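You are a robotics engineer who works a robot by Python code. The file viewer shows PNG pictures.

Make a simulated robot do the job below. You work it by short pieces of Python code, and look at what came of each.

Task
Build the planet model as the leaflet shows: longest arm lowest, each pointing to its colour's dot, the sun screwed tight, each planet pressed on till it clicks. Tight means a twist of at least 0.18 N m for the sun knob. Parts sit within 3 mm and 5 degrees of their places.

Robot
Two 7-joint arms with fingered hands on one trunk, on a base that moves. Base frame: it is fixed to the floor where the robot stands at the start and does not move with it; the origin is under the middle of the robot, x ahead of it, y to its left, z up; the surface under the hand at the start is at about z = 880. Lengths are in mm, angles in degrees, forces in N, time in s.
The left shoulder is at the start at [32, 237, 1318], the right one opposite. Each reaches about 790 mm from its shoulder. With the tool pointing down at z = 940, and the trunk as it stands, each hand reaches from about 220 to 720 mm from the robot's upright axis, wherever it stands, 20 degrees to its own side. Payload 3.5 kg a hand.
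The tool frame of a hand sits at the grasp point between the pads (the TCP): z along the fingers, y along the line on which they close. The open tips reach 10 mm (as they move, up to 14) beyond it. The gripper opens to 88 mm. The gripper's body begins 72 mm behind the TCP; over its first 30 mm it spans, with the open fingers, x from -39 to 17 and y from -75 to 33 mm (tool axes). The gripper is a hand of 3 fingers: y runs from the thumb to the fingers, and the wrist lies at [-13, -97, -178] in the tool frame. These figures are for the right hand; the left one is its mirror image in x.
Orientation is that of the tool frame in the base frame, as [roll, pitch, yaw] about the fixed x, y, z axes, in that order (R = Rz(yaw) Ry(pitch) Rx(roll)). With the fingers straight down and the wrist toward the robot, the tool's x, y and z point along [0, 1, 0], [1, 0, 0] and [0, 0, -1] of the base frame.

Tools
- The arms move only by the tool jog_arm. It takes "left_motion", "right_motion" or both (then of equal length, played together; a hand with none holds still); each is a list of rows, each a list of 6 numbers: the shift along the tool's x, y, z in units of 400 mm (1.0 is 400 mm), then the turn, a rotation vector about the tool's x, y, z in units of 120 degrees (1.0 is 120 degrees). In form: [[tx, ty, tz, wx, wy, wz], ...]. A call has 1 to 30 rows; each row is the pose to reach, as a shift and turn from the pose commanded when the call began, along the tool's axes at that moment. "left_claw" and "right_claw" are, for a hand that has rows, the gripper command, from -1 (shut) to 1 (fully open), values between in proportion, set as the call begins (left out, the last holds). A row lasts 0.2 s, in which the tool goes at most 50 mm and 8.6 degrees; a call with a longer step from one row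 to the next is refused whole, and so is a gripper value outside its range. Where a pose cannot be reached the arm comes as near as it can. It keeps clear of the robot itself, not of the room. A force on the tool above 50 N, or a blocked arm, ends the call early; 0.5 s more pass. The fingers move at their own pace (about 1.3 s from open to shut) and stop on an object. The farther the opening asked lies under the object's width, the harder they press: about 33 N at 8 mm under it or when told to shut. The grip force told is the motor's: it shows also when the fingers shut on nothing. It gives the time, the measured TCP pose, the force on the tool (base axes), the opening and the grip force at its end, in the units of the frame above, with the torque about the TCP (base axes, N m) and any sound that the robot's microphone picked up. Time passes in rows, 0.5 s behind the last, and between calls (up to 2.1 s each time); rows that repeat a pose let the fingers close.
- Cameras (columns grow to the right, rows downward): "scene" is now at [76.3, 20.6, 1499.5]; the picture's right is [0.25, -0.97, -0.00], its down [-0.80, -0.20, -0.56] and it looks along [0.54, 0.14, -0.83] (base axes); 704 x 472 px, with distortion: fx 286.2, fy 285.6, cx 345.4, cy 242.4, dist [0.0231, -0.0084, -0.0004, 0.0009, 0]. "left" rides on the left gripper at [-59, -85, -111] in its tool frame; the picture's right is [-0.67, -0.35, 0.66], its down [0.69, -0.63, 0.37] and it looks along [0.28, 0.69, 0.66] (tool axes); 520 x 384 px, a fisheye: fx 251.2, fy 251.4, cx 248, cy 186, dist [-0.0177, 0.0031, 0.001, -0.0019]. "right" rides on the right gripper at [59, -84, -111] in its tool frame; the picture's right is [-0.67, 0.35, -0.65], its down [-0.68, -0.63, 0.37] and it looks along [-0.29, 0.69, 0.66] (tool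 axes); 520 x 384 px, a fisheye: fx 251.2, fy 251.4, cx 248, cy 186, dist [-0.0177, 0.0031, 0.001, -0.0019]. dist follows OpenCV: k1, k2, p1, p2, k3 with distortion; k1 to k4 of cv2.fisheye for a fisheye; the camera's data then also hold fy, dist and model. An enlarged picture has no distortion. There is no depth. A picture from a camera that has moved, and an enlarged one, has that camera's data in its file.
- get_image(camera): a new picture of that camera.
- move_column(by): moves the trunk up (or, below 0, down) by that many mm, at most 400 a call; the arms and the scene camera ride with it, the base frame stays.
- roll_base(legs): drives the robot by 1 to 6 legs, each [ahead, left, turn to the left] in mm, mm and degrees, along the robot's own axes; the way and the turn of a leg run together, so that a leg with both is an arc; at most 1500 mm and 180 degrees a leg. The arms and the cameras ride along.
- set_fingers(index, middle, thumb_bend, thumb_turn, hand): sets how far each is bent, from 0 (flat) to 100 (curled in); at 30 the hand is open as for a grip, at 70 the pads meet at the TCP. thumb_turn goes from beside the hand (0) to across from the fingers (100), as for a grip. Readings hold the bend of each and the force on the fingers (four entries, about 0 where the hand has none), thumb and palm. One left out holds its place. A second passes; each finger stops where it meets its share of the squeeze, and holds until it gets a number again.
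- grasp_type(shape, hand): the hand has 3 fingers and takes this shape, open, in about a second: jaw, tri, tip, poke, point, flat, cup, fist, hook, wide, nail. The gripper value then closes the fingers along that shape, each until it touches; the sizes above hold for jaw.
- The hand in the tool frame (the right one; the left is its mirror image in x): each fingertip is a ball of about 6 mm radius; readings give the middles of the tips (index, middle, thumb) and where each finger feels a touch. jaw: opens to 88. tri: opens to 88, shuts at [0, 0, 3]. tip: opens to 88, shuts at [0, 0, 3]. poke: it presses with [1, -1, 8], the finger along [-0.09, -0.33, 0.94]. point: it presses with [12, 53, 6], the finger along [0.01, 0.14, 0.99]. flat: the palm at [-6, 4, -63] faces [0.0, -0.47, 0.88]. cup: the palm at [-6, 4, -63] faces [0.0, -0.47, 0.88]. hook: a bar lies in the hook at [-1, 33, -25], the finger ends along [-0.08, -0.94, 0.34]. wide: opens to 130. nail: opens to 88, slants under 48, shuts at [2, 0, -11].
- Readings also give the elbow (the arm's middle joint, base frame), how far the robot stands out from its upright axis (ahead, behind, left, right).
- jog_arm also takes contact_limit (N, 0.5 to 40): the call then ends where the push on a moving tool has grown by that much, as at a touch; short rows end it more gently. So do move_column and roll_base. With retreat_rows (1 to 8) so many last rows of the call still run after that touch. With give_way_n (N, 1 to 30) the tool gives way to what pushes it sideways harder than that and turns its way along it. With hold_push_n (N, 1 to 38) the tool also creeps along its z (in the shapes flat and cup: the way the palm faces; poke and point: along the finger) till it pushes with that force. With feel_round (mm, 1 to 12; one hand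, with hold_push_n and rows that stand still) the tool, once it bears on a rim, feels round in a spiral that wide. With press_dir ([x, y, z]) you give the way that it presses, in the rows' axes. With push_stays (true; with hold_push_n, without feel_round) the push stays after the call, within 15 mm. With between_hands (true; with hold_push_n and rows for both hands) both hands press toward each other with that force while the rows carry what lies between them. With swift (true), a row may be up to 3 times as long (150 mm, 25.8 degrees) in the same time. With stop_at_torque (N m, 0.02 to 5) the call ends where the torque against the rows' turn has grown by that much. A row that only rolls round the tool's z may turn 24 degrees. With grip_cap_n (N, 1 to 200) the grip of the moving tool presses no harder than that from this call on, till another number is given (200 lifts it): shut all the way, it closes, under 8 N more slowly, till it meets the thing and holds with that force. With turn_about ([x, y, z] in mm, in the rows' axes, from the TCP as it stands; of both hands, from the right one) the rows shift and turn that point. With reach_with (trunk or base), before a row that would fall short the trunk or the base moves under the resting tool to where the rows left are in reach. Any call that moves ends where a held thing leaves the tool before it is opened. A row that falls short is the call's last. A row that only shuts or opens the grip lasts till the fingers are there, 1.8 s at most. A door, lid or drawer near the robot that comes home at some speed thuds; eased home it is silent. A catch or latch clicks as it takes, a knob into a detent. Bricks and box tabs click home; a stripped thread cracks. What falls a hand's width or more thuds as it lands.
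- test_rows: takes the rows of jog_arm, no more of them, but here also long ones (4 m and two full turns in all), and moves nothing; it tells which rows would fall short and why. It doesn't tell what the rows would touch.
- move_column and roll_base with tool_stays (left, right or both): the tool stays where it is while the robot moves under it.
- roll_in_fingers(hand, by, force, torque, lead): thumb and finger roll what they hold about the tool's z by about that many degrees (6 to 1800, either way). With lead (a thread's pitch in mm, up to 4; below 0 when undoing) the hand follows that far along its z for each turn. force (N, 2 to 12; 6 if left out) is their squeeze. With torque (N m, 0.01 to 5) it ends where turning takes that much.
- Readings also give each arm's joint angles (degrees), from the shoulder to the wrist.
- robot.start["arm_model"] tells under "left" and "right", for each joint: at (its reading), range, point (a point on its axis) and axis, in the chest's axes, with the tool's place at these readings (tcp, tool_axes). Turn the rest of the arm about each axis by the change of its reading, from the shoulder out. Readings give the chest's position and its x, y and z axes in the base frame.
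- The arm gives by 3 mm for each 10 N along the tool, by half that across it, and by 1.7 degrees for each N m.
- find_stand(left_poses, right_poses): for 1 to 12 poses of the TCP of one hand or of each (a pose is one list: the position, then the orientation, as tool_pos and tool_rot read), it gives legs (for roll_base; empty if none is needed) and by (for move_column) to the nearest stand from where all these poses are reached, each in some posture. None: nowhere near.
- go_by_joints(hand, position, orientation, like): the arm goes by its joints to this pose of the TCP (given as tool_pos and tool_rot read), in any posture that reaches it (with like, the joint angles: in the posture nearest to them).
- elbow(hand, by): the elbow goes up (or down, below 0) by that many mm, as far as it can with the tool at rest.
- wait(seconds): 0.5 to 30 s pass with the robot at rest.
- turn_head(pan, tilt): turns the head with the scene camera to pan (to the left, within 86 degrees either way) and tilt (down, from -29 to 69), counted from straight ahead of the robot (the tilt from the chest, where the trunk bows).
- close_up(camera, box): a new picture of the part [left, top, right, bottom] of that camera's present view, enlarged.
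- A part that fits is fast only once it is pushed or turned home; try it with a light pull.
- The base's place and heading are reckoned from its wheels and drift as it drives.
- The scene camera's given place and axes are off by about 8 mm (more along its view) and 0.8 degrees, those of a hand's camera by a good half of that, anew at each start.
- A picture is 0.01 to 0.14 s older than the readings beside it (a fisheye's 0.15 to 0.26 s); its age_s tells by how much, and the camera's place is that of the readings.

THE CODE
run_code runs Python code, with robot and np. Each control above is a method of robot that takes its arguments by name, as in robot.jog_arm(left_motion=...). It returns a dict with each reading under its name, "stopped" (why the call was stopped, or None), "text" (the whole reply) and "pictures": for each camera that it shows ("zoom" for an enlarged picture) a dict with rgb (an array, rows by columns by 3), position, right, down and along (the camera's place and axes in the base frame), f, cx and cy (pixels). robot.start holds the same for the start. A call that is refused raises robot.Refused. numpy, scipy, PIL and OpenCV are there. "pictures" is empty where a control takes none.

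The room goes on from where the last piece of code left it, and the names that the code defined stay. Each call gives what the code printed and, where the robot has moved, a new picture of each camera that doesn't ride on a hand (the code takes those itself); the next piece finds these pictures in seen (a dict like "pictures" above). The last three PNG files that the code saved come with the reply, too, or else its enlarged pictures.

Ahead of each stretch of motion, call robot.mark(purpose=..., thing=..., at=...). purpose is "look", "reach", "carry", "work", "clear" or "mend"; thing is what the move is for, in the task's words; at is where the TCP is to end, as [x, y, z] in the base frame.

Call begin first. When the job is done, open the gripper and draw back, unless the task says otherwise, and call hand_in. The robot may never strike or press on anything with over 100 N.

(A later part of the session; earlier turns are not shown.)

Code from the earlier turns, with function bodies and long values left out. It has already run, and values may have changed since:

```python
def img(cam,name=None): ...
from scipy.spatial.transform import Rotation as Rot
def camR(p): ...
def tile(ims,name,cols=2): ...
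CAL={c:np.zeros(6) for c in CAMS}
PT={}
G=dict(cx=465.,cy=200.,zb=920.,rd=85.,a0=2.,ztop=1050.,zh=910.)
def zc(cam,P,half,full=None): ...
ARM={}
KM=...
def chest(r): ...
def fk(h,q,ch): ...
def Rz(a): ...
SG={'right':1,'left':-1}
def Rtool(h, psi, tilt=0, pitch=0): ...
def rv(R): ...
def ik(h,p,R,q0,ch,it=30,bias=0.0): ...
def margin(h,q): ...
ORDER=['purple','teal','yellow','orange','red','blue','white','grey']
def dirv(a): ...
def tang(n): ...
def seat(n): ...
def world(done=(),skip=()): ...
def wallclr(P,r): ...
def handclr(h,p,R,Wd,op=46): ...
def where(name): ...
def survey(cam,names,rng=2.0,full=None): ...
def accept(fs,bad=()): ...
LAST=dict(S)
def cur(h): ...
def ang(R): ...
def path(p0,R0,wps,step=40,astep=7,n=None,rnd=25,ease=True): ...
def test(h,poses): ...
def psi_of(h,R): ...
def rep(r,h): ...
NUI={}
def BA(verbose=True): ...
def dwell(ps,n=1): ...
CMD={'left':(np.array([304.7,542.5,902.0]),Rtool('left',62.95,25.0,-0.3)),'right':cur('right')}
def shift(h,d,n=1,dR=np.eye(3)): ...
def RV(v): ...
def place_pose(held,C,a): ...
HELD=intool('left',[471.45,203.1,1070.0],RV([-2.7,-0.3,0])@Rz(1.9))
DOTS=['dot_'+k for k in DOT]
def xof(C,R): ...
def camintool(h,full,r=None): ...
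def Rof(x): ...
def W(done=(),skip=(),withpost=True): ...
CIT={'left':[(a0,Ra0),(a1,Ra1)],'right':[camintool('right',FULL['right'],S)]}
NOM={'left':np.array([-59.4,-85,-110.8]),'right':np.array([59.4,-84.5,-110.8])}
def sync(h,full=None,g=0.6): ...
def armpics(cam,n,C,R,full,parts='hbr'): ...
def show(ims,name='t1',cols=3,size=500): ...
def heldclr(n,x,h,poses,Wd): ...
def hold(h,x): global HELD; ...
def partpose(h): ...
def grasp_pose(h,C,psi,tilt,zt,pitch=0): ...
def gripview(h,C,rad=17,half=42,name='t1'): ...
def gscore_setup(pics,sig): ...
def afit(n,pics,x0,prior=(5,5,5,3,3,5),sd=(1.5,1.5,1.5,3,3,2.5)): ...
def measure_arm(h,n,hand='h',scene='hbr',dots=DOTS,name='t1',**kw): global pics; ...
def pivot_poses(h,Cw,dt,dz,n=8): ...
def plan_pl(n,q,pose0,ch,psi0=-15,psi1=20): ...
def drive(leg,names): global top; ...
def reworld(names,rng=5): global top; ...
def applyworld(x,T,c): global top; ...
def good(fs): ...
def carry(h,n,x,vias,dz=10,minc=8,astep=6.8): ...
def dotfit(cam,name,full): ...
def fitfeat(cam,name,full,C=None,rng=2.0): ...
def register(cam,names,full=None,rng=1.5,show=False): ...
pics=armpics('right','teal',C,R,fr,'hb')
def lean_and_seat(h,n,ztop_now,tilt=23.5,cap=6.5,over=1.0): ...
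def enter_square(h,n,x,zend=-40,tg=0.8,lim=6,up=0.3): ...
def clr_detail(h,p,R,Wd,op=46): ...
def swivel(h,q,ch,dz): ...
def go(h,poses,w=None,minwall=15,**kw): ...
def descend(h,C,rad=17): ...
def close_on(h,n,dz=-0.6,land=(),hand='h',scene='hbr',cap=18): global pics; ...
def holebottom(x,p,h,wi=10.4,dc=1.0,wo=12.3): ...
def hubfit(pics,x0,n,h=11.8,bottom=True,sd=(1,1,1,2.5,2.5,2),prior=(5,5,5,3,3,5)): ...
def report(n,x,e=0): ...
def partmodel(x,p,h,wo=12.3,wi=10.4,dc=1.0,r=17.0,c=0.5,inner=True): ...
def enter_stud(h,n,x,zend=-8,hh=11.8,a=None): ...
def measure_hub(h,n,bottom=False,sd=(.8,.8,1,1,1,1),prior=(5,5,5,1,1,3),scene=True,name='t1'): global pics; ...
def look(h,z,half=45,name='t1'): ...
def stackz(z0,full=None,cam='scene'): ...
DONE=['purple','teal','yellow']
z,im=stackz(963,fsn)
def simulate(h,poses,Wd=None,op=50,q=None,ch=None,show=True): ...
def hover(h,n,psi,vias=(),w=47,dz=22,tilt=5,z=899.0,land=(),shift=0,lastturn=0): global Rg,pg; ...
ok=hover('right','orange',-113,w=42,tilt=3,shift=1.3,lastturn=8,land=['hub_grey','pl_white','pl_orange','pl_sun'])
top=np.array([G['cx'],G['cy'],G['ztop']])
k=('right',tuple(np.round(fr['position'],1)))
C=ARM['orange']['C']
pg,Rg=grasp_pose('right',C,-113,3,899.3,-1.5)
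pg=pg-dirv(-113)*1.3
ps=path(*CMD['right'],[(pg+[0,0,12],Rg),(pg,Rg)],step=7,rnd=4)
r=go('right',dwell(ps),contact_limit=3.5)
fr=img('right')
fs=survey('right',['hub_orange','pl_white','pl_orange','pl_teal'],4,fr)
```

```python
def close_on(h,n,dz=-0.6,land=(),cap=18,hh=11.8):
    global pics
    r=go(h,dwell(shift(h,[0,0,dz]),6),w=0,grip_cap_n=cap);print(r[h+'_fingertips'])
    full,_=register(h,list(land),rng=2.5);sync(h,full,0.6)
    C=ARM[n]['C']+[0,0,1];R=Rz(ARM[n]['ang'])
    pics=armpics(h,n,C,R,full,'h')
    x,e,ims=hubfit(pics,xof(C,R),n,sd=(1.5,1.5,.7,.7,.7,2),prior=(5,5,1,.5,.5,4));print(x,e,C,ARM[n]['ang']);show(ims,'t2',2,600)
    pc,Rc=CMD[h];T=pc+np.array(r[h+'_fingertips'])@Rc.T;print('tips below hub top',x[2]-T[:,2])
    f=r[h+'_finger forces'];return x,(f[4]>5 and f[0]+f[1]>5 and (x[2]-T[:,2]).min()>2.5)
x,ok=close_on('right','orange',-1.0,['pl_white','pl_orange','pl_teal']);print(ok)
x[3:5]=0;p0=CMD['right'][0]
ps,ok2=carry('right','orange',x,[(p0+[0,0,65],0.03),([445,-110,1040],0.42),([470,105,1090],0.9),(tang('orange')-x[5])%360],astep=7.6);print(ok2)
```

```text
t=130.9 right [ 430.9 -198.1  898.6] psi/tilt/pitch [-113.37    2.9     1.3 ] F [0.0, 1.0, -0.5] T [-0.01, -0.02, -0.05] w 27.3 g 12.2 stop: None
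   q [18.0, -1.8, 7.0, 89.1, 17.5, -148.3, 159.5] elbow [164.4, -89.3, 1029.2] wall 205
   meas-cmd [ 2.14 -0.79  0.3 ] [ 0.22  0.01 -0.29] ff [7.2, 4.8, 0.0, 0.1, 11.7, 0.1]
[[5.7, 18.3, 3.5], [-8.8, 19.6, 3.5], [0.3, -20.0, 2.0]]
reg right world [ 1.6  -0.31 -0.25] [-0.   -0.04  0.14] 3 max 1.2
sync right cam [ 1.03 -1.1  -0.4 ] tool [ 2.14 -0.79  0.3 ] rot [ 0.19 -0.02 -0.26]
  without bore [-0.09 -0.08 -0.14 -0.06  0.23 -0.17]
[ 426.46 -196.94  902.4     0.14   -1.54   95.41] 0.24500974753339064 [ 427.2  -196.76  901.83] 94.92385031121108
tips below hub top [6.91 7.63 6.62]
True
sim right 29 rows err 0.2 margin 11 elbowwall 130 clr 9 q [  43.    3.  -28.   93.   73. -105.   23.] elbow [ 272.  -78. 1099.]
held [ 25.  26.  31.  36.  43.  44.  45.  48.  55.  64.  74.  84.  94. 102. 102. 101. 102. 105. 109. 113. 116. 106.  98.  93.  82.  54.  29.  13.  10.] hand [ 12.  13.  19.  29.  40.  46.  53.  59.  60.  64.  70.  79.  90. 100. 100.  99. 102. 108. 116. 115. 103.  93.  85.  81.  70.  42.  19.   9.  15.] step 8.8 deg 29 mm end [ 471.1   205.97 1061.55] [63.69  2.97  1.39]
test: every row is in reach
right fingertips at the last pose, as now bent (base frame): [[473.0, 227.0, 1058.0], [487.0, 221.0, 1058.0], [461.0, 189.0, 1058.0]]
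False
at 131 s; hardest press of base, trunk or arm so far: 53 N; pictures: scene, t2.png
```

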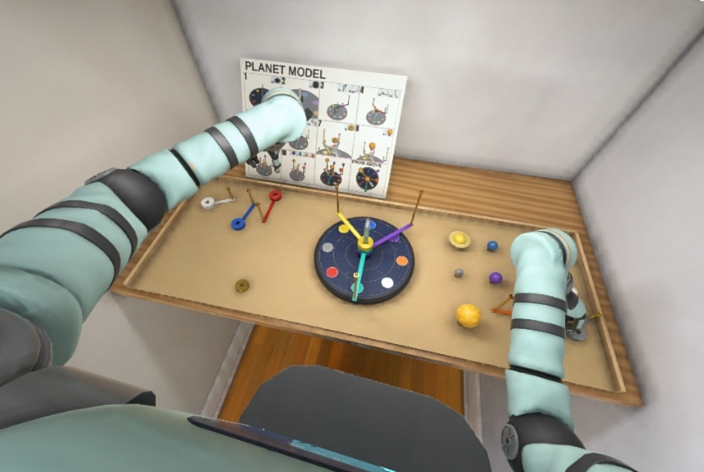

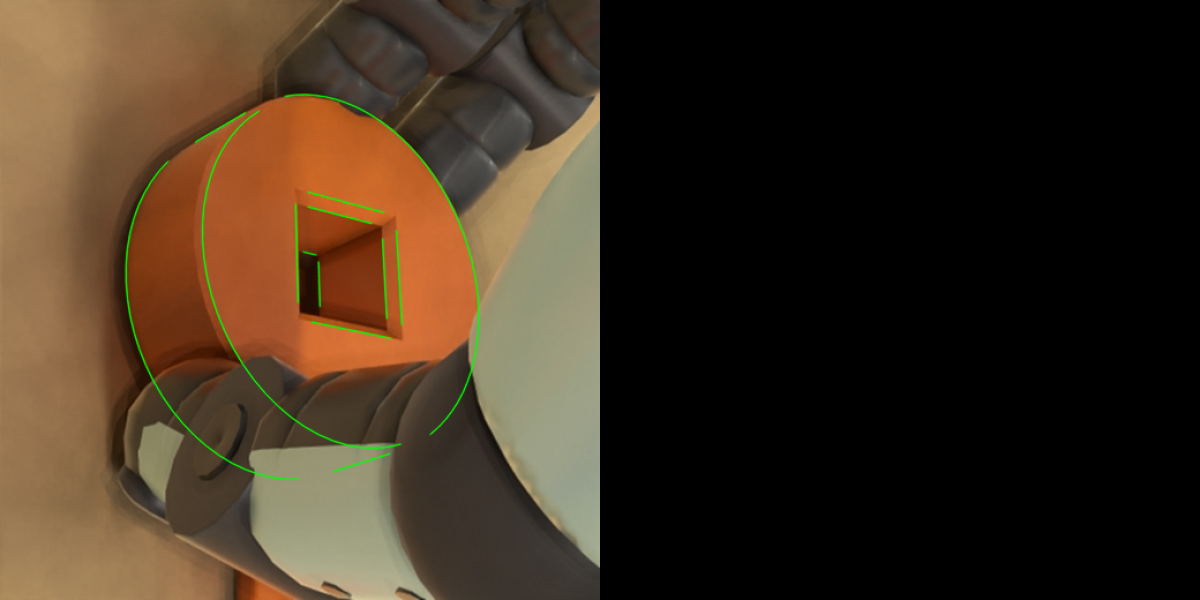

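```python
def resample(ps0,p0,R0,n,ease=0.3,step=40,astep=7):
    P=[(p0,R0)]+ps0;c=np.cumsum([0]+[max(np.linalg.norm(a[0]-b[0]),ang(a[1].T@b[1])*step/astep) for a,b in zip(P,P[1:])]);out=[]
    for u in np.arange(1,n+1)/n:
        s=((1-ease)*u+ease*(3*u*u-2*u**3))*c[-1];i=min(np.searchsorted(c,s,'right')-1,len(P)-2);t=(s-c[i])/(c[i+1]-c[i]+1e-9)
        out.append((P[i][0]*(1-t)+P[i+1][0]*t,Rot.from_rotvec(rv(P[i+1][1]@P[i][1].T)*t).as_matrix()@P[i][1]))
    return out
hold('right',x);ph,Rh=place_pose(HELD,top+[0,0,22],tang('orange'));p0,R0=CMD['right'];D=(tang('orange')-x[5])%360
wps=[(p0+[0,0,65],Rz(D*.04)@R0),(np.array([445,-110,1040.]),Rz(D*.42)@R0),(np.array([471,150,1094.]),Rz(D*.92)@R0),(ph,Rh)]
ps=[(p0+[0,0,2],R0),(p0+[0,0,8],R0)]+resample(path(p0,R0,wps,rnd=30,n=200),p0,R0,27,0.25)
Wd=W(DONE,['orange']);q,o=simulate('right',ps,Wd,op=34);hc=heldclr('orange',x,'right',ps,Wd);st=max(ang(a[1].T@b[1]) for a,b in zip(ps,ps[1:]))
print(hc.round(),o[:,3].round(),st,[round(p[0][2]) for p in ps[:5]]);t=test('right',ps);assert 'every row' in t['text'] and st<8.5 and hc[3:].min()>8 and o[:,3].min()>8
robot.mark(purpose='carry',thing='orange arm',at=[float(G['cx']),float(G['cy']),970.])
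r=go('right',dwell(ps))
if not r['stopped']: x=measure_hub('right','orange',True,sd=(1.5,1.5,1.5,2.5,2.5,2),prior=(5,5,5,3,3,5))
```

```text
sim right 29 rows err 0.2 margin 11 elbowwall 142 clr 12 q [  43.    4.  -29.   93.   73. -104.   23.] elbow [ 274.  -81. 1100.]
[ 25.  27.  33.  43.  44.  46.  50.  56.  64.  72.  81.  91.  98. 103. 100.  99. 100. 103. 107. 110. 113. 104.  96.  87.  73.  60.  42.  20.  10.] [ 12.  14.  26.  39.  47.  53.  58.  60.  63.  68.  76.  85.  94. 102.  99.  99. 102. 108. 116. 112.  99.  91.  83.  78.  62.  50.  32.  15.  15.] 7.515638442411651 [900, 906, 928, 959, 970]
test: every row is in reach
right fingertips at the last pose, as now bent (base frame): [[473.0, 227.0, 1058.0], [487.0, 221.0, 1058.0], [461.0, 189.0, 1058.0]]
t=137.6 right [ 471.1  208.4 1060.6] psi/tilt/pitch [63.64  2.9   1.2 ] F [0.1, 0.3, -0.8] T [0.0, 0.0, 0.02] w 24.6 g 18.3 stop: None
   q [48.2, 12.1, -37.7, 94.4, 76.8, -94.8, 27.1] elbow [297.5, -112.3, 1124.5] wall 176
   meas-cmd [-0.    2.43 -0.95] [-0.2   0.02 -0.05] ff [10.3, 7.5, 0.0, 0.0, 15.9, 0.0]
reg right world [-1.69 -0.27 -0.86] [-0.28 -0.    0.54] 5 max 0.8
reg scene world [-0.02 -0.29  0.04] [-0.01  0.05  0.01] 7 max 0.3
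sync right cam [-0.94  2.99 -2.03] tool [-0.    2.43 -0.95] rot [-0.14  0.21 -0.32]
  without bore [-0.04 -0.01  0.07  0.28 -0.04  0.15]
off [-0.61  1.71 18.49] tilt [2.13 2.  ] dyaw -0.37 e 0.30 bottom off [-1.02  2.15]
exp [-0.15  0.82 21.53]
at 138 s; hardest press of base, trunk or arm so far: 53 N; pictures: scene, t1.png
```

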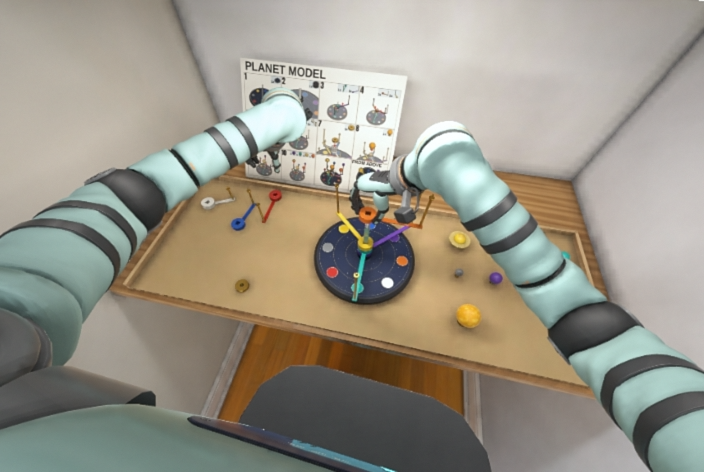

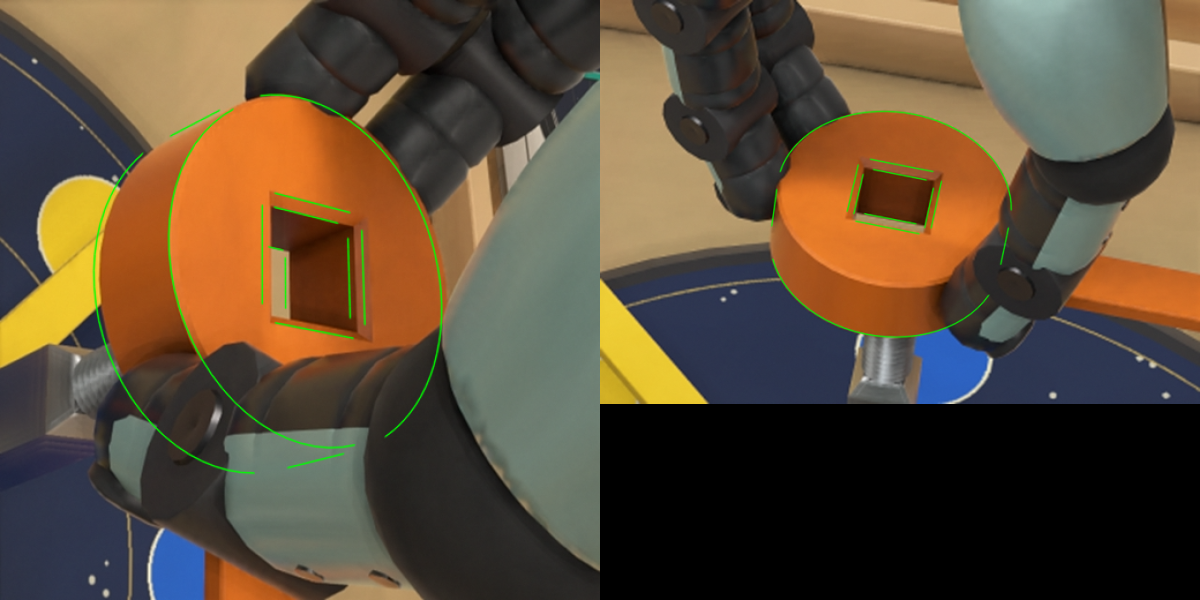

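```python
def cam_in_tool(h):
    Rm=Rot.from_matrix(np.array([c[1] for c in CIT[h]])).mean().as_matrix()
    pm=(NOM[h]*8+np.sum([c[0] for c in CIT[h]],0))/(8+len(CIT[h]))
    return pm+Rm@CAL[h][:3],Rm@RV(CAL[h][3:])
def inhand(h,x,p):
    Rc=camR(p);pt,Rt=cam_in_tool(h);return pt+Rt@Rc.T@(np.array(x[:3])-p['position']),Rt@Rc.T@Rof(x)
xh,e,ims=hubfit(pics[:1],x,'orange');report('orange',xh,e)
HELD=inhand('right',xh,pics[0]);print(HELD[0]);C,R=partpose('right');report('orange',np.array(xof(C,R)))
pm,Rm=cur('right');report('orange',np.array(xof(pm+Rm@HELD[0],Rm@HELD[1])))
fsn=img('scene');sp=armpics('scene','orange',C,R,fsn,'hbr')
xs,e,ims2=afit('orange',sp,xof(C,R),prior=(5,5,.3,1,1,2),sd=(1.5,1.5,.3,1,1,1));report('orange',xs,e);show(ims+ims2,'t1',2,600)
```

```text
without bore [-0.35 -0.33  0.6  -0.5  -0.15 -4.19]
off [-0.31  1.95 18.74] tilt [-0.22  0.73] dyaw 1.81 e 0.47 bottom off [-0.46  1.9 ]
[-4.19  0.13 -3.38]
off [ 0.61  0.05 20.54] tilt [-0.19  0.39] dyaw 2.30 e 0.00 bottom off [0.53 0.01]
off [ 0.77  1.67 20.06] tilt [-0.34  0.35] dyaw 2.34 e 0.00 bottom off [0.69 1.6 ]
  search [[-1.8, -0.1, 2.3, 0.1, 1.6, 0.4, np.float64(2.45)], [-2.5, -0.1, 3.2, -0.2, 1.8, 0.1, np.float64(2.37)]]
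off [ 0.14  1.81 17.58] tilt [2.   1.79] dyaw -0.07 e 0.26 bottom off [-0.23  2.22]
at 138 s; hardest press of base, trunk or arm so far: 53 N; pictures: t1.png
```

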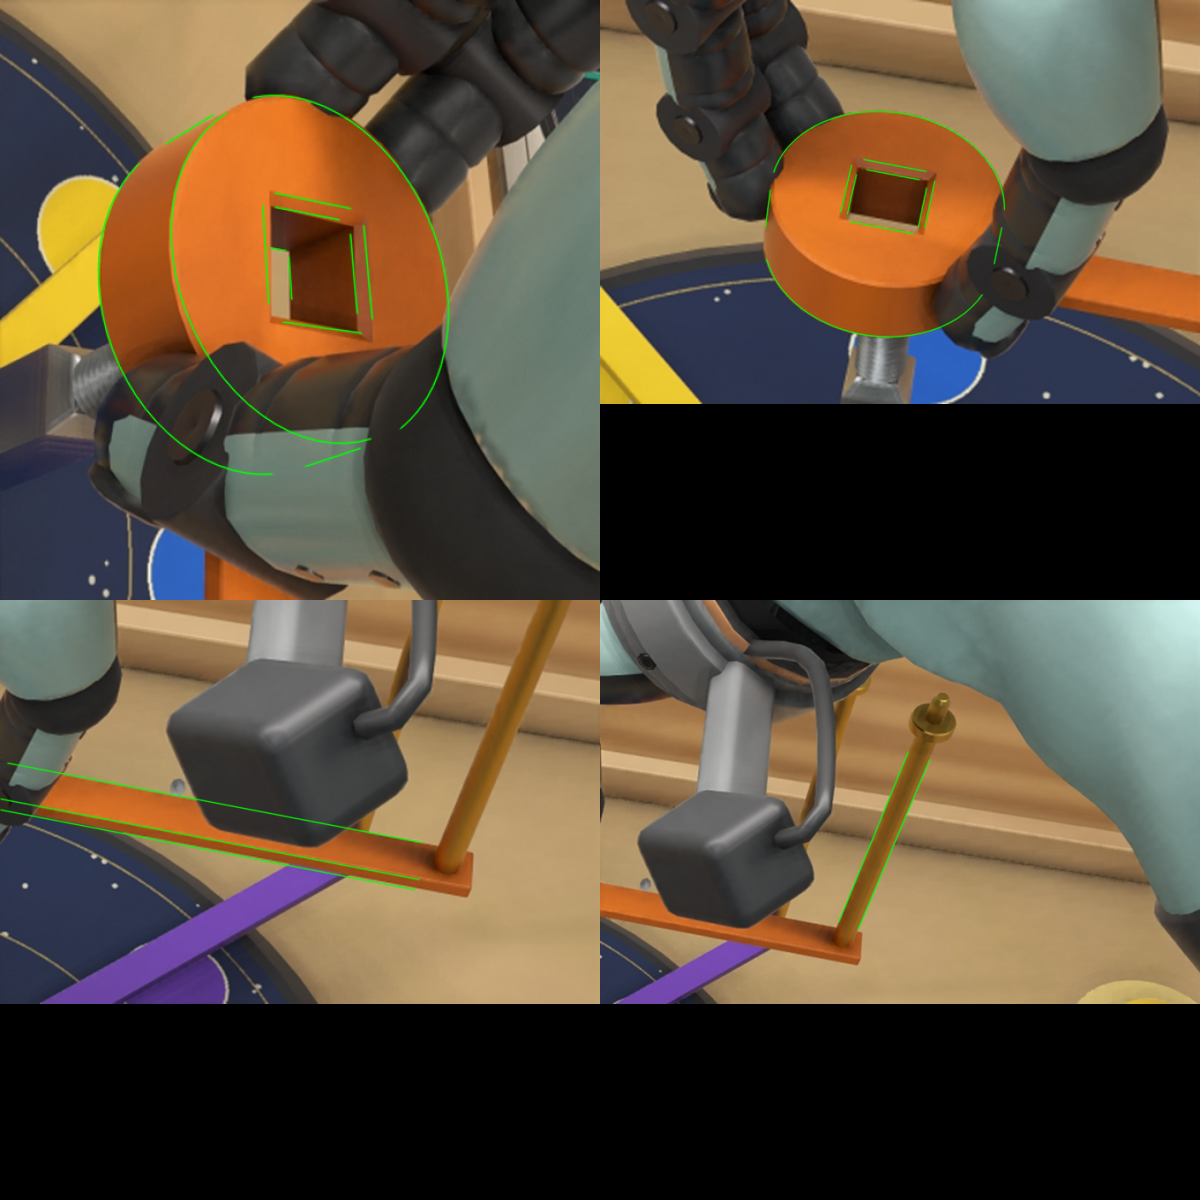

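```python
x=np.array([*(top+[-0.6,1.8,18.8]),1.9,1.6,tang('orange')-0.1]);hold('right',x)
r=enter_stud('right','orange',x)
x=measure_arm('right','orange',hand='h',scene='hbr',sd=(.8,.8,1,1,1,.7));report('orange',x)
```

```text
t=139.8 right [ 471.6  206.  1035.6] psi/tilt/pitch [63.6  0.8  0.3] F [-0.6, 0.2, -0.9] T [0.04, -0.02, 0.0] w 24.6 g 18.1 stop: None
   q [46.1, 11.9, -39.7, 93.5, 72.5, -92.2, 24.5] elbow [291.0, -112.3, 1115.8] wall 176
   meas-cmd [0.01 1.06 1.39] [ 0.    0.08 -0.13] ff [10.3, 7.5, 0.0, 0.1, 15.9, 0.1]
reg right world [-0.34  0.04 -0.03] [-0.02 -0.06  0.03] 7 max 0.2
reg scene world [-0.01 -0.25  0.02] [-0.01  0.05  0.01] 7 max 0.3
sync right cam [-0.59  1.72  0.63] tool [0.01 1.06 1.39] rot [ 0.01  0.11 -0.13]
  search [[0.7, 0.2, -0.6, 0.3, -0.6, -0.1, np.float64(2.67)], [0.7, 0.2, -0.6, 0.3, -0.5, -0.1, np.float64(2.65)]]
off [-0.66 -0.78 -4.67] tilt [-0.42  1.08] dyaw 0.17 e 0.26 exp [-0.09  0.43 -7.71]
off [-0.66 -0.78 -4.67] tilt [-0.42  1.08] dyaw 0.17 e 0.00 bottom off [-0.88 -0.86]
at 140 s; hardest press of base, trunk or arm so far: 53 N; pictures: scene, t1.png
```

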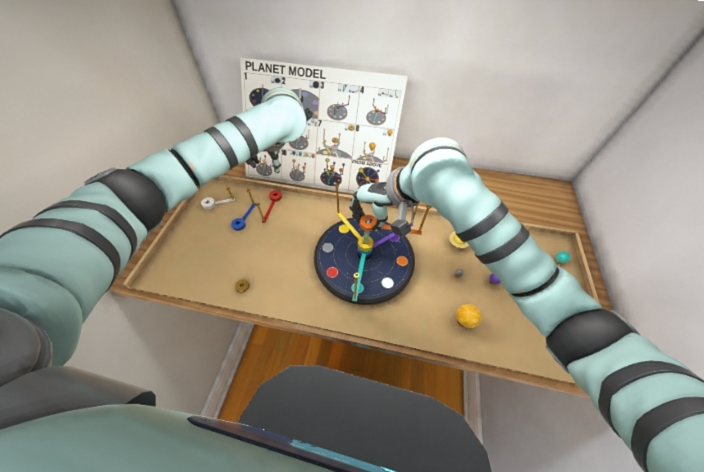

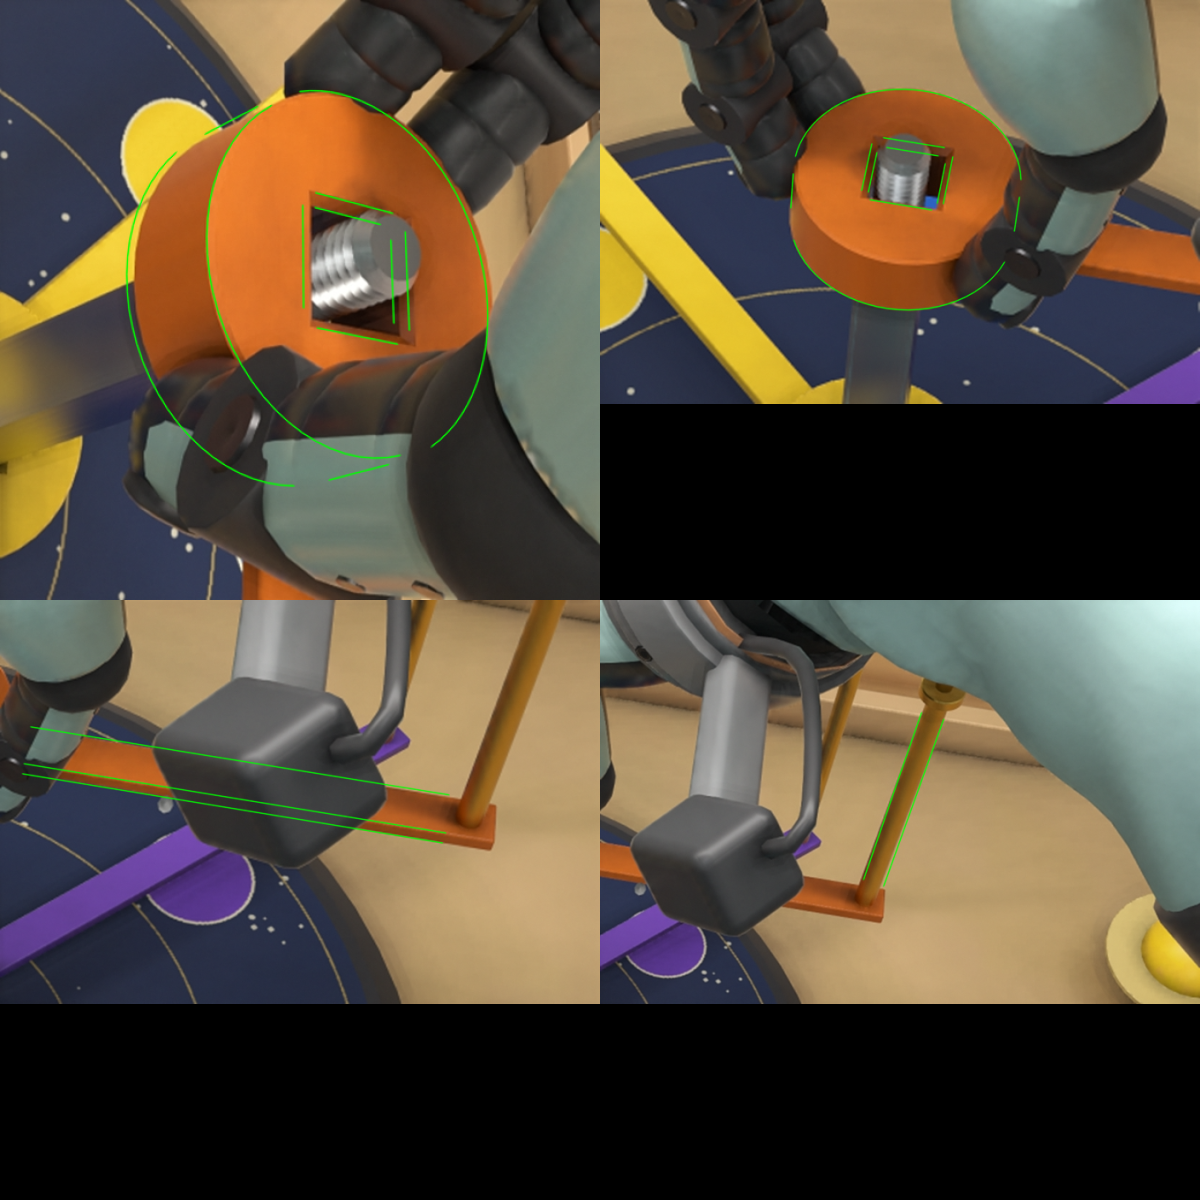

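```python
x=np.array([*(top+[-0.05,-0.65,-5.6]),-0.15,0.5,tang('orange')+0.1]);hold('right',x);print(HELD[0])
r=enter_square('right','orange',x,lim=11,up=-1.0)
if not r['stopped'] and np.linalg.norm(r['right_force'])<6:
    DONE=['purple','teal','yellow','orange']
    print(clr_detail('right',seat('orange')+[0,0,8],Rtool('right',63.6,23),world(DONE),34));DONE=DONE[:3]
    r=lean_and_seat('right','orange',top[2]-40,tilt=22.5,over=1.5)
look('right',CMD['right'][0][2]);z,im=stackz(975);print(z,seat('orange')[2]+12)
```

```text
[-2.9   0.19 -3.64]
t=142.2 right [ 472.   206.2 1002.6] psi/tilt/pitch [63.79  0.5   0.7 ] F [-0.8, 0.5, 0.8] T [0.03, 0.02, -0.02] w 24.5 g 18.1 stop: None
   q [44.9, 13.4, -44.0, 90.9, 69.2, -84.0, 21.0] elbow [283.1, -121.7, 1111.7] wall 167
   meas-cmd [0.43 0.17 2.52] [ 0.11 -0.    0.2 ] ff [10.6, 7.4, 0.1, 0.1, 16.4, 0.0]
(np.float64(-2.3), array([-9., 23.,  6.,  7.]), array([488., 220., 952.,   5.]), 'body', np.float64(6.7))
sim right 10 rows err 0.1 margin 33 elbowwall 169 clr -2 q [ 45.  10. -38.  71.  90. -81.   8.] elbow [ 284. -107. 1109.]
Traceback (most recent call last):
  File "code99", line 6, in <module>
    r=lean_and_seat('right','orange',top[2]-40,tilt=22.5,over=1.5)
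  File "code77", line 12, in lean_and_seat
    q,o=simulate(h,ps,world(DONE,[n]),op=34);assert o[:,0].max()<1 and o[:,3].min()>-2,o[:,3]
                                                    ^^^^^^^^^^^^^^^^^^^^^^^^^^^^^^^^^^
AssertionError: [28.83 27.11 25.42 23.76 22.13 20.52 16.66 10.29  3.98 -2.14]
at 142 s; hardest press of base, trunk or arm so far: 53 N; pictures: scene
```

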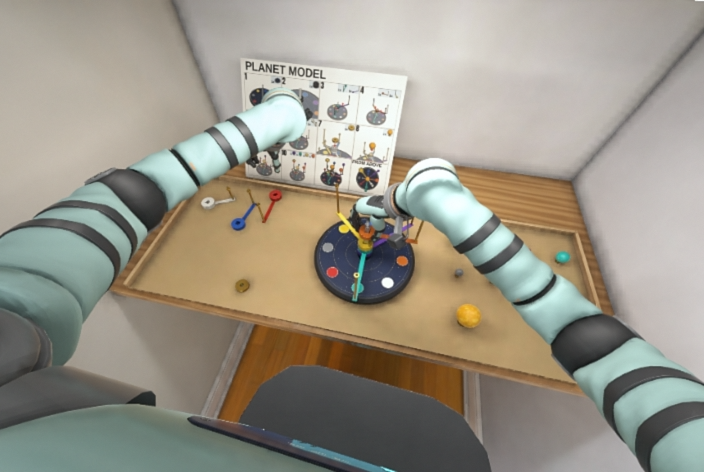

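```python
def lean_and_seat(h,n,ztop_now,tilt=23.5,cap=6.5,over=1.0):
    Cw=np.array([top[0],top[1],ztop_now-6]);zs=seat(n)[2]+12;d=ztop_now-zs+over
    dz=min(8,d);ps=pivot_poses(h,Cw,tilt+1.0-psi_of(h,CMD[h][1])[1],dz,6);pe,Re=ps[-1]
    y=Re[:,1]*[1,1,0];y/=np.linalg.norm(y);dR=RV(y*SG[h]*-1.0);C2=Cw-[0,0,dz]
    p2=C2+dR@(pe-C2);R2=dR@Re;rem=d-dz
    ps+=[(p2-[0,0,min(4,rem)],R2)]
    if rem>6: ps+=path(p2-[0,0,4],R2,[(p2-[0,0,rem-1.5],R2)],step=7,ease=False)
    ps+=[(p2-[0,0,rem],R2)]
    q,o=simulate(h,ps,world(DONE,[n]),op=34);assert o[:,0].max()<1 and o[:,3].min()>-4.5,o[:,3]
    return go(h,dwell([CMD[h]]+ps),grip_cap_n=cap,contact_limit=7)
r=lean_and_seat('right','orange',top[2]-40,tilt=22.5,over=2.0)
look('right',CMD['right'][0][2]);z,im=stackz(975);print(z,seat('orange')[2]+12)
```

```text
sim right 11 rows err 0.1 margin 33 elbowwall 169 clr -3 q [ 45.  10. -38.  71.  90. -81.   8.] elbow [ 284. -106. 1109.]
t=145.1 right [474.2 205.  971.6] psi/tilt/pitch [63.56 22.2   0.83] F [-2.0, 3.5, 3.9] T [0.01, -0.01, -0.04] w 29.4 g 6.3 stop: None
   q [46.3, 12.6, -41.1, 72.7, 92.0, -78.5, 8.3] elbow [290.5, -114.0, 1113.1] wall 175
   meas-cmd [ 1.64 -0.53  2.43] [ 0.12 -0.39  0.19] ff [4.7, 4.1, 0.0, 0.0, 6.1, 0.0]
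reg scene world [ 0.07 -0.23 -0.01] [-0.    0.04  0.01] 8 max 0.3
[976.94  -0.15   2.03] 973.862692966201
at 145 s; hardest press of base, trunk or arm so far: 53 N; pictures: scene, t1.png
```

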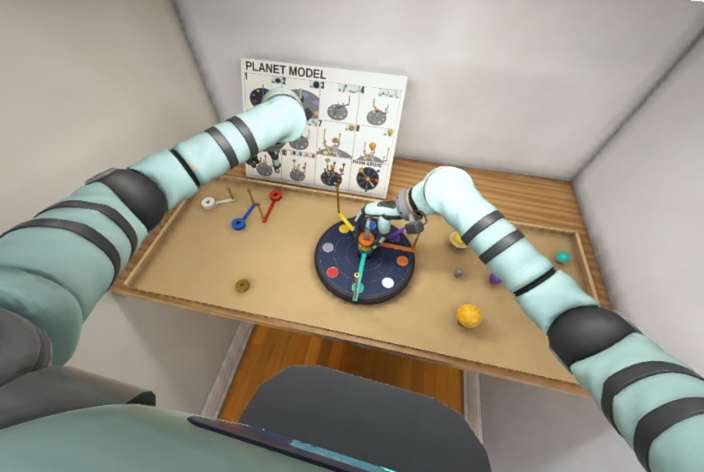

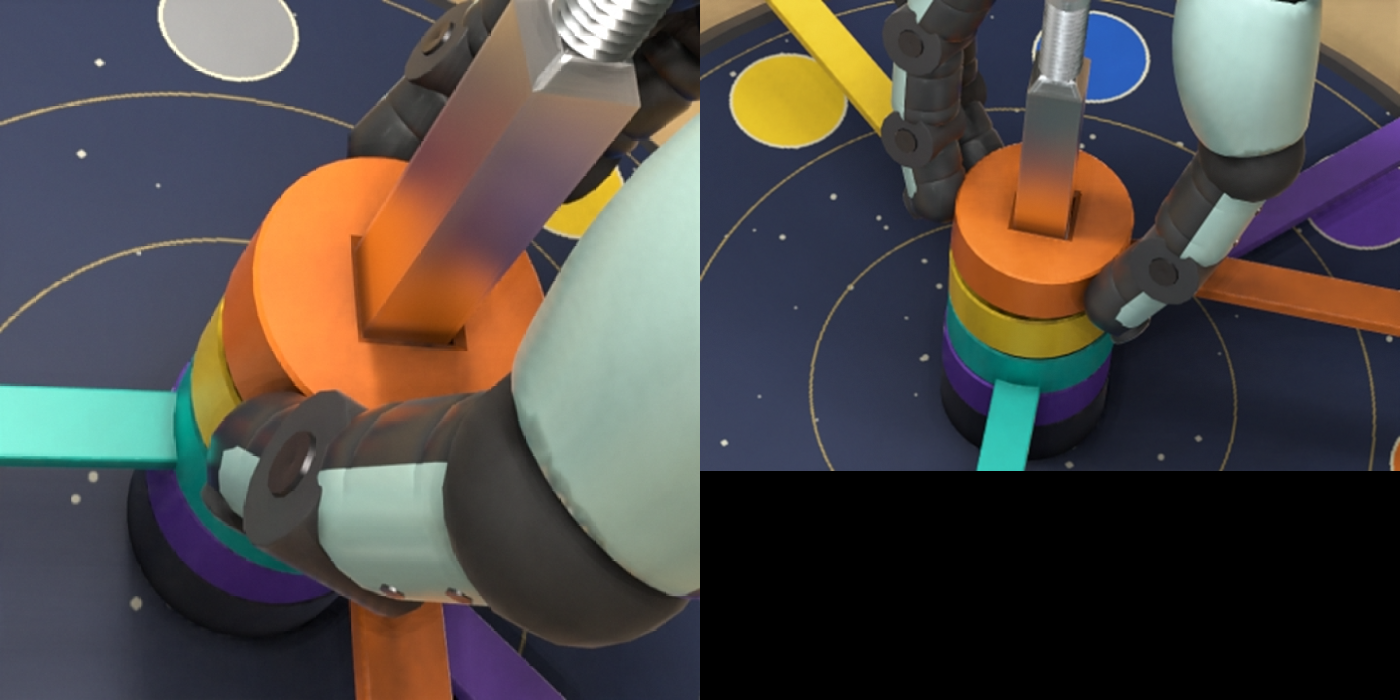

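```python
DONE=['purple','teal','yellow','orange']
p0,R0=CMD['right'];pgg,Rgg=grasp_pose('right',ARM['grey']['C'],-91,3,899.0,-1.5)
for pw,psw in (([500,-40,1075],40),([520,-60,1050],20),([540,-80,1030],0),([560,-60,1050],-20)):
    pw=np.array(pw,float);Rw=Rtool('right',psw,5)
    ps=path(p0,R0,[(p0-R0[:,2]*115,R0),(np.array([520,80,1090.]),Rtool('right',55,14)),(pw,Rw)],rnd=35)
    q,o=simulate('right',ps,W(DONE),op=44);print('  ',o[:,3].round())
    for via in ([(np.array([480,-170,990.]),Rtool('right',-70,4))],[(np.array([520,-150,1010.]),Rtool('right',-85,4))]):
        ps2=path(pw,Rw,via+[(pgg+[0,0,60],Rgg),(pgg+[0,0,22],Rgg)],rnd=35);print('    ',end='');simulate('right',ps2,W(DONE),op=44,q=q)
```

```text
sim right 11 rows err 0.2 margin 36 elbowwall -9 clr 9 q [ 36.  49. -28. 108.  89. -86.  32.] elbow [ 233. -300. 1168.]
   [  9.  16.  21.  37.  32.  35.  43.  61.  81. 101. 117.]
    sim right 26 rows err 0.3 margin 6 elbowwall -20 clr 15 q [   8.   25.   -9.  104.   44. -145.  154.] elbow [ 117. -223. 1041.]
    sim right 30 rows err 0.3 margin 1 elbowwall -14 clr 15 q [   7.   17.   -3.  104.   31. -140.  141.] elbow [ 113. -186. 1027.]
sim right 14 rows err 0.2 margin 36 elbowwall -8 clr 8 q [ 34.  48. -29. 108.  74. -85.  52.] elbow [ 225. -299. 1157.]
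   [  8.  15.  20.  31.  39.  29.  38.  45.  60.  79.  98. 117. 117. 116.]
    sim right 22 rows err 0.3 margin 7 elbowwall -10 clr 15 q [   8.   24.   -9.  104.   44. -145.  153.] elbow [ 116. -221. 1041.]
    sim right 26 rows err 0.3 margin 2 elbowwall -8 clr 15 q [   7.   17.   -3.  104.   32. -140.  142.] elbow [ 113. -188. 1028.]
sim right 18 rows err 0.2 margin 36 elbowwall 3 clr 8 q [ 34.  46. -31. 106.  62. -90.  73.] elbow [ 227. -288. 1146.]
   [  8.  15.  18.  26.  41.  30.  36.  39.  45.  54.  68.  85. 102. 106. 104. 103.  98.  95.]
    sim right 18 rows err 0.0 margin 7 elbowwall 3 clr 15 q [   8.   24.   -9.  104.   44. -145.  153.] elbow [ 116. -221. 1040.]
    sim right 22 rows err 0.1 margin 2 elbowwall 4 clr 15 q [   7.   18.   -3.  104.   32. -140.  142.] elbow [ 113. -190. 1028.]
sim right 21 rows err 0.2 margin 36 elbowwall 29 clr 8 q [  42.   40.  -37.  103.   61. -108.  103.] elbow [ 267. -255. 1157.]
   [  8.  15.  18.  25.  40.  31.  35.  39.  41.  45.  51.  61.  73.  86. 100. 113. 118. 117. 117. 117. 115.]
    sim right 15 rows err 0.3 margin 3 elbowwall 29 clr 15 q [   9.   28.  -12.  105.   49. -147.  158.] elbow [ 119. -235. 1048.]
    sim right 19 rows err 0.3 margin 0 elbowwall 36 clr 15 q [   7.   18.   -3.  104.   33. -141.  143.] elbow [ 113. -191. 1028.]
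at 145 s; hardest press of base, trunk or arm so far: 53 N; pictures: none, as the robot has not moved
```

```python
import inspect
s=img('scene','s0');img('right','r0');img('left','l0')
for h in ('left','right'): rep(LAST,h)
```

```text
t=145.1 left [ 602.4  486.2 1009.1] psi/tilt/pitch [80.42  5.    1.39] F [-0.2, 0.5, 0.4] T [0.01, -0.01, 0.02] w 48.2 g 0.1 stop: None
   q [51.9, 40.1, -44.0, 71.4, 68.2, -126.0, 153.4] elbow [299.2, 517.2, 1188.2] wall 160
t=145.1 right [474.2 205.  971.6] psi/tilt/pitch [63.56 22.2   0.83] F [-2.0, 3.5, 3.9] T [0.01, -0.01, -0.04] w 29.4 g 6.3 stop: None
   q [46.3, 12.6, -41.1, 72.7, 92.0, -78.5, 8.3] elbow [290.5, -114.0, 1113.1] wall 175
at 145 s; hardest press of base, trunk or arm so far: 53 N; pictures: s0.png, r0.png, l0.png
```

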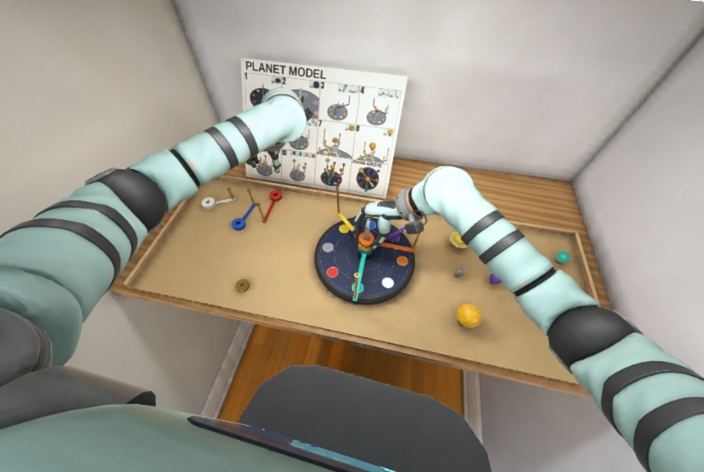

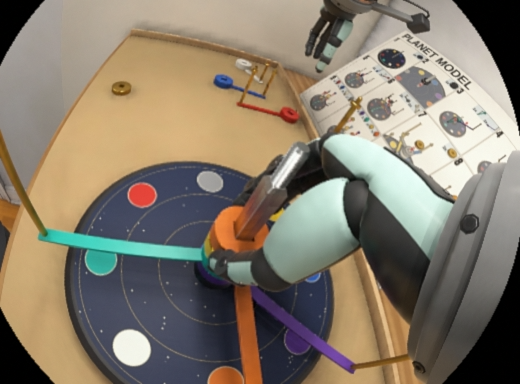

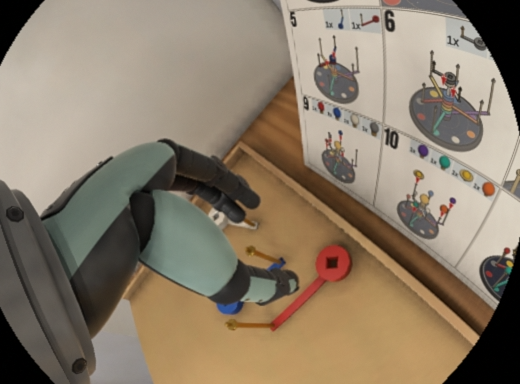

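```python
h='right';p0,R0=CMD[h]
print(where('hub_grey'),ARM['grey'], KM['right']['rng'])
for pw,psi in [((560,-60,1050),-20),((520,-110,1030),-45),((480,-170,1000),-70)]:
    wps=[(p0-R0[:,2]*115,R0),([520,80,1090],Rtool('right',55,14))]
    if psi!=-20: wps.append(([560,-60,1050],Rtool('right',-20,5)))
    wps.append((np.array(pw,float),Rtool('right',psi,5)))
    ps=path(p0,R0,wps,rnd=35)
    q,o=simulate(h,ps,W(DONE),op=44);print(o[:,2].round(),o[:,3].round(),o[:,1].round())
    if len(ps)<=30: test(h,ps)
```

```text
[ 407.95 -251.62  900.83] {'C': array([ 407.95, -251.62,  900.83]), 'ang': np.float64(-40.53747930475213), 'L': np.float64(52.211319052840246)} [[ -66.  170.]
 [ -23.  147.]
 [-147.  147.]
 [   2.  144.]
 [-164.  164.]
 [-164.  164.]
 [-172.  172.]]
sim right 21 rows err 0.2 margin 36 elbowwall 29 clr 8 q [  42.   40.  -37.  103.   61. -108.  103.] elbow [ 267. -255. 1157.]
[173. 170. 166. 164. 154. 127.  98.  75.  63.  53.  46.  39.  35.  31.  30.  29.  29.  30.  32.  33.  35.] [  8.  15.  18.  25.  40.  31.  35.  39.  41.  45.  51.  61.  73.  86. 100. 113. 118. 117. 117. 117. 115.] [36. 37. 38. 39. 42. 46. 52. 54. 50. 48. 45. 43. 42. 41. 40. 40. 40. 40. 40. 41. 41.]
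test: every row is in reach
right fingertips at the last pose, as now bent (base frame): [[580.0, -62.0, 1046.0], [575.0, -76.0, 1046.0], [540.0, -52.0, 1046.0]]
sim right 26 rows err 0.2 margin 32 elbowwall 29 clr 7 q [  35.   39.  -33.  108.   64. -132.  134.] elbow [ 238. -260. 1129.]
[173. 170. 167. 164. 159. 138. 111.  85.  69.  59.  51.  43.  38.  33.  31.  29.  29.  30.  32.  34.  32.  31.  30.  30.  31.  31.] [  7.  15.  17.  23.  36.  36.  29.  39.  39.  42.  47.  54.  64.  77.  91. 106. 118. 117. 118. 115. 110. 108. 105. 101.  97.  95.] [36. 37. 38. 39. 40. 44. 49. 54. 52. 49. 47. 45. 43. 41. 40. 40. 40. 40. 40. 41. 40. 38. 37. 37. 35. 32.]
test: every row is in reach
right fingertips at the last pose, as now bent (base frame): [[537.0, -121.0, 1026.0], [527.0, -131.0, 1026.0], [505.0, -95.0, 1027.0]]
sim right 30 rows err 0.3 margin 10 elbowwall 28 clr 7 q [  25.   33.  -23.  109.   68. -154.  160.] elbow [ 197. -247. 1088.]
[173. 170. 167. 164. 160. 141. 115.  89.  71.  61.  52.  45.  39.  34.  31.  29.  29.  30.  32.  33.  30.  28.  28.  28.  28.  30.  32.  35.  39.  45.] [  7.  15.  17.  22.  35.  38.  29.  39.  39.  41.  46.  52.  62.  75.  89. 104. 118. 117. 118. 113. 107. 103.  95.  87.  76.  68.  62.  59.  57.  56.] [36. 37. 38. 39. 40. 44. 49. 53. 53. 50. 47. 45. 43. 42. 40. 40. 40. 40. 40. 40. 39. 38. 37. 34. 29. 24. 20. 16. 13. 10.]
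test: every row is in reach
right fingertips at the last pose, as now bent (base frame): [[490.0, -187.0, 996.0], [477.0, -192.0, 996.0], [473.0, -150.0, 997.0]]
at 145 s; hardest press of base, trunk or arm so far: 53 N; pictures: scene
```

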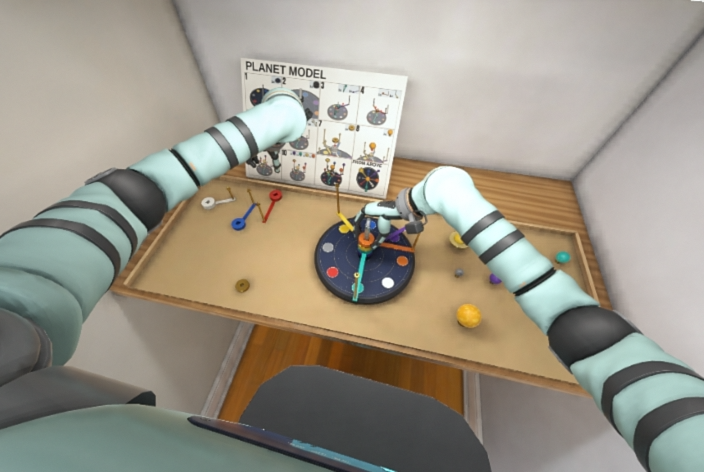

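```python
h='right';p0,R0=CMD[h]
pw=np.array([560,-60,1050.])
ps=path(p0,R0,[(p0-R0[:,2]*115,R0),([520,80,1090],Rtool('right',55,14)),(pw,Rtool('right',-20,5))],rnd=35)
ps=[(p0,R0)]*2+ps
q,o=simulate(h,ps,W(DONE),op=44);print(o[:,3].round())
assert o[:,2].min()>20
robot.mark(purpose='clear',thing='orange arm',at=[560,-60,1050])
r=go(h,ps,w=44)
fs,_=register('scene',DOTS)
x,im=stackz(975,fs);print(x,seat('orange')[2]+12);show([im,zc('scene',[*top[:2],970],150,fs)['rgb']],'t1',2,700)
```

```text
sim right 23 rows err 0.2 margin 35 elbowwall 29 clr -2 q [  42.   40.  -37.  103.   61. -108.  103.] elbow [ 267. -255. 1156.]
[ -2.  -2.   8.  15.  18.  25.  40.  31.  35.  39.  41.  45.  51.  61.  73.  86. 100. 113. 118. 117. 117. 117. 115.]
t=151.8 right [ 561.2  -61.2 1049.8] psi/tilt/pitch [-19.93   5.1    0.3 ] F [-0.7, -0.3, -0.5] T [-0.03, -0.01, 0.0] w 41.8 g 0.1 stop: None
   q [42.0, 40.1, -36.0, 103.8, 60.8, -109.3, 103.0] elbow [264.6, -258.3, 1153.4] wall 31
   meas-cmd [ 1.2 -1.2 -0.2] [-0.01 -0.32  0.07] ff [0.0, 0.0, 0.1, 0.0, 0.0, 0.0]
reg scene world [-0.03 -0.22  0.01] [-0.01  0.04  0.01] 8 max 0.3
[976.8    1.28   1.46] 973.862692966201
at 152 s; hardest press of base, trunk or arm so far: 53 N; pictures: scene, t1.png
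```

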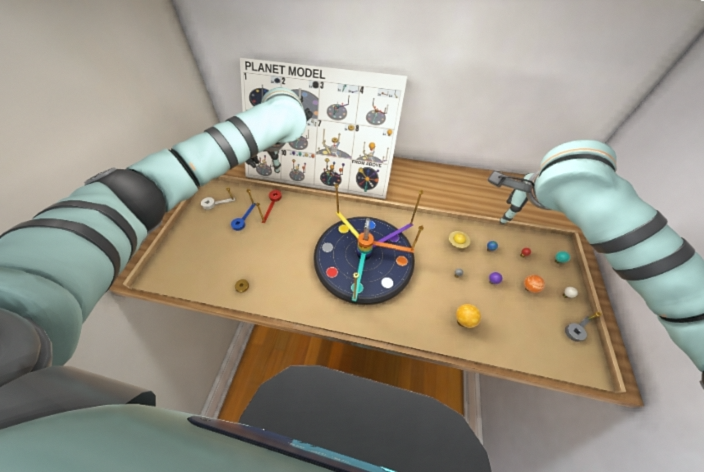

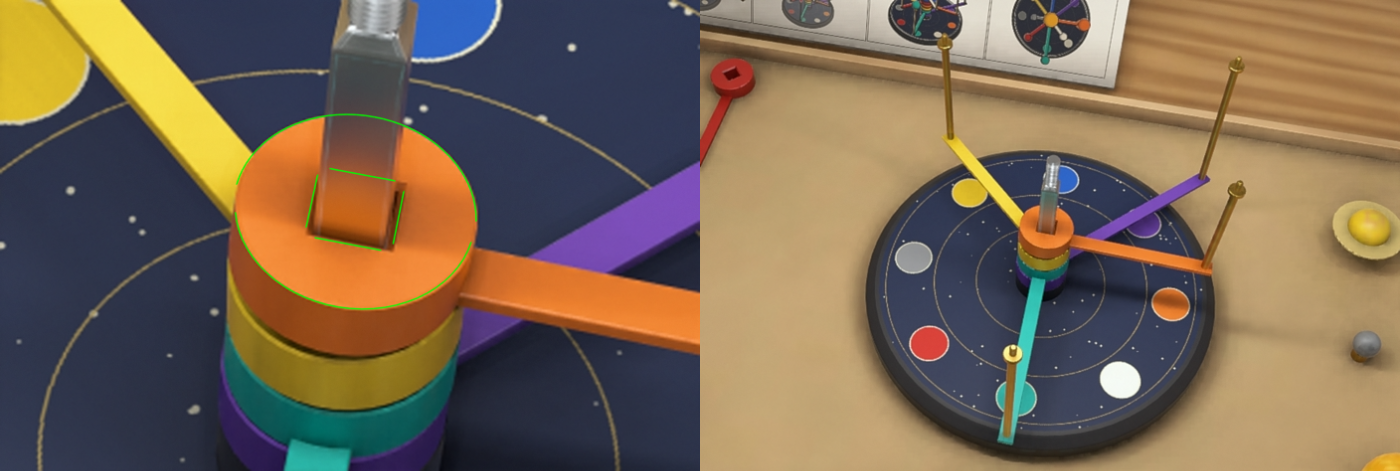

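```python
h='left';n='red'
f=fitfeat('scene','hub_red',fs);print(f['C']-where('hub_red'),f['e'],f['sup'])
print(ARM['red'],CMD[h][0],psi_of(h,CMD[h][1]))
ok=hover(h,n,80,w=46,tilt=4,z=899.2,land=['hub_blue','hub_white','washer']);print(ok,pg)
```

```text
[ 0.05 -0.24 -0.09] 0.0027148022738465428 0.9211191877259851
{'C': array([610.27, 488.07, 900.83]), 'ang': np.float64(183.06252069524785), 'L': np.float64(91.37805488611701)} [ 603.81  484.59 1009.13] [80.25  4.99  1.48]
sim left 3 rows err 0.0 margin 23 elbowwall 171 clr 24 q [  52.   33.  -51.   52.   55. -104.  143.] elbow [ 306.  480. 1169.]
[37. 28. 24.] [37. 28. 16.] [171. 186. 197.]
test: every row is in reach
left fingertips at the last pose, as now bent (base frame): [[623.0, 514.0, 898.0], [609.0, 517.0, 898.0], [609.0, 457.0, 897.0]]
t=152.8 left [614.5 488.8 920.5] psi/tilt/pitch [80.01  3.8   1.7 ] F [-0.6, -0.2, -0.4] T [0.02, -0.02, 0.0] w 48.2 g 0.1 stop: None
   q [52.0, 32.2, -50.4, 52.1, 54.8, -103.9, 142.8] elbow [304.9, 482.7, 1169.5] wall 195
   meas-cmd [ 2.44 -0.17 -0.7 ] [ 0.23  0.16 -0.09] ff [0.0, 0.1, 0.1, 0.0, 0.0, 0.0]
reg left world [-0.7   0.64  0.61] [ 0.01 -0.14  0.04] 2 max 0.4
sync left cam [ 2.13 -0.03  0.41] tool [ 2.44 -0.17 -0.7 ] rot [ 0.23  0.18 -0.07]
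part offset [ 0.06 -0.06 -0.06] 0.016415667104223597 0.6570521394132812 17.02207965894102
True [612.06 488.97 899.2 ]
at 153 s; hardest press of base, trunk or arm so far: 53 N; pictures: scene, t2.png
```

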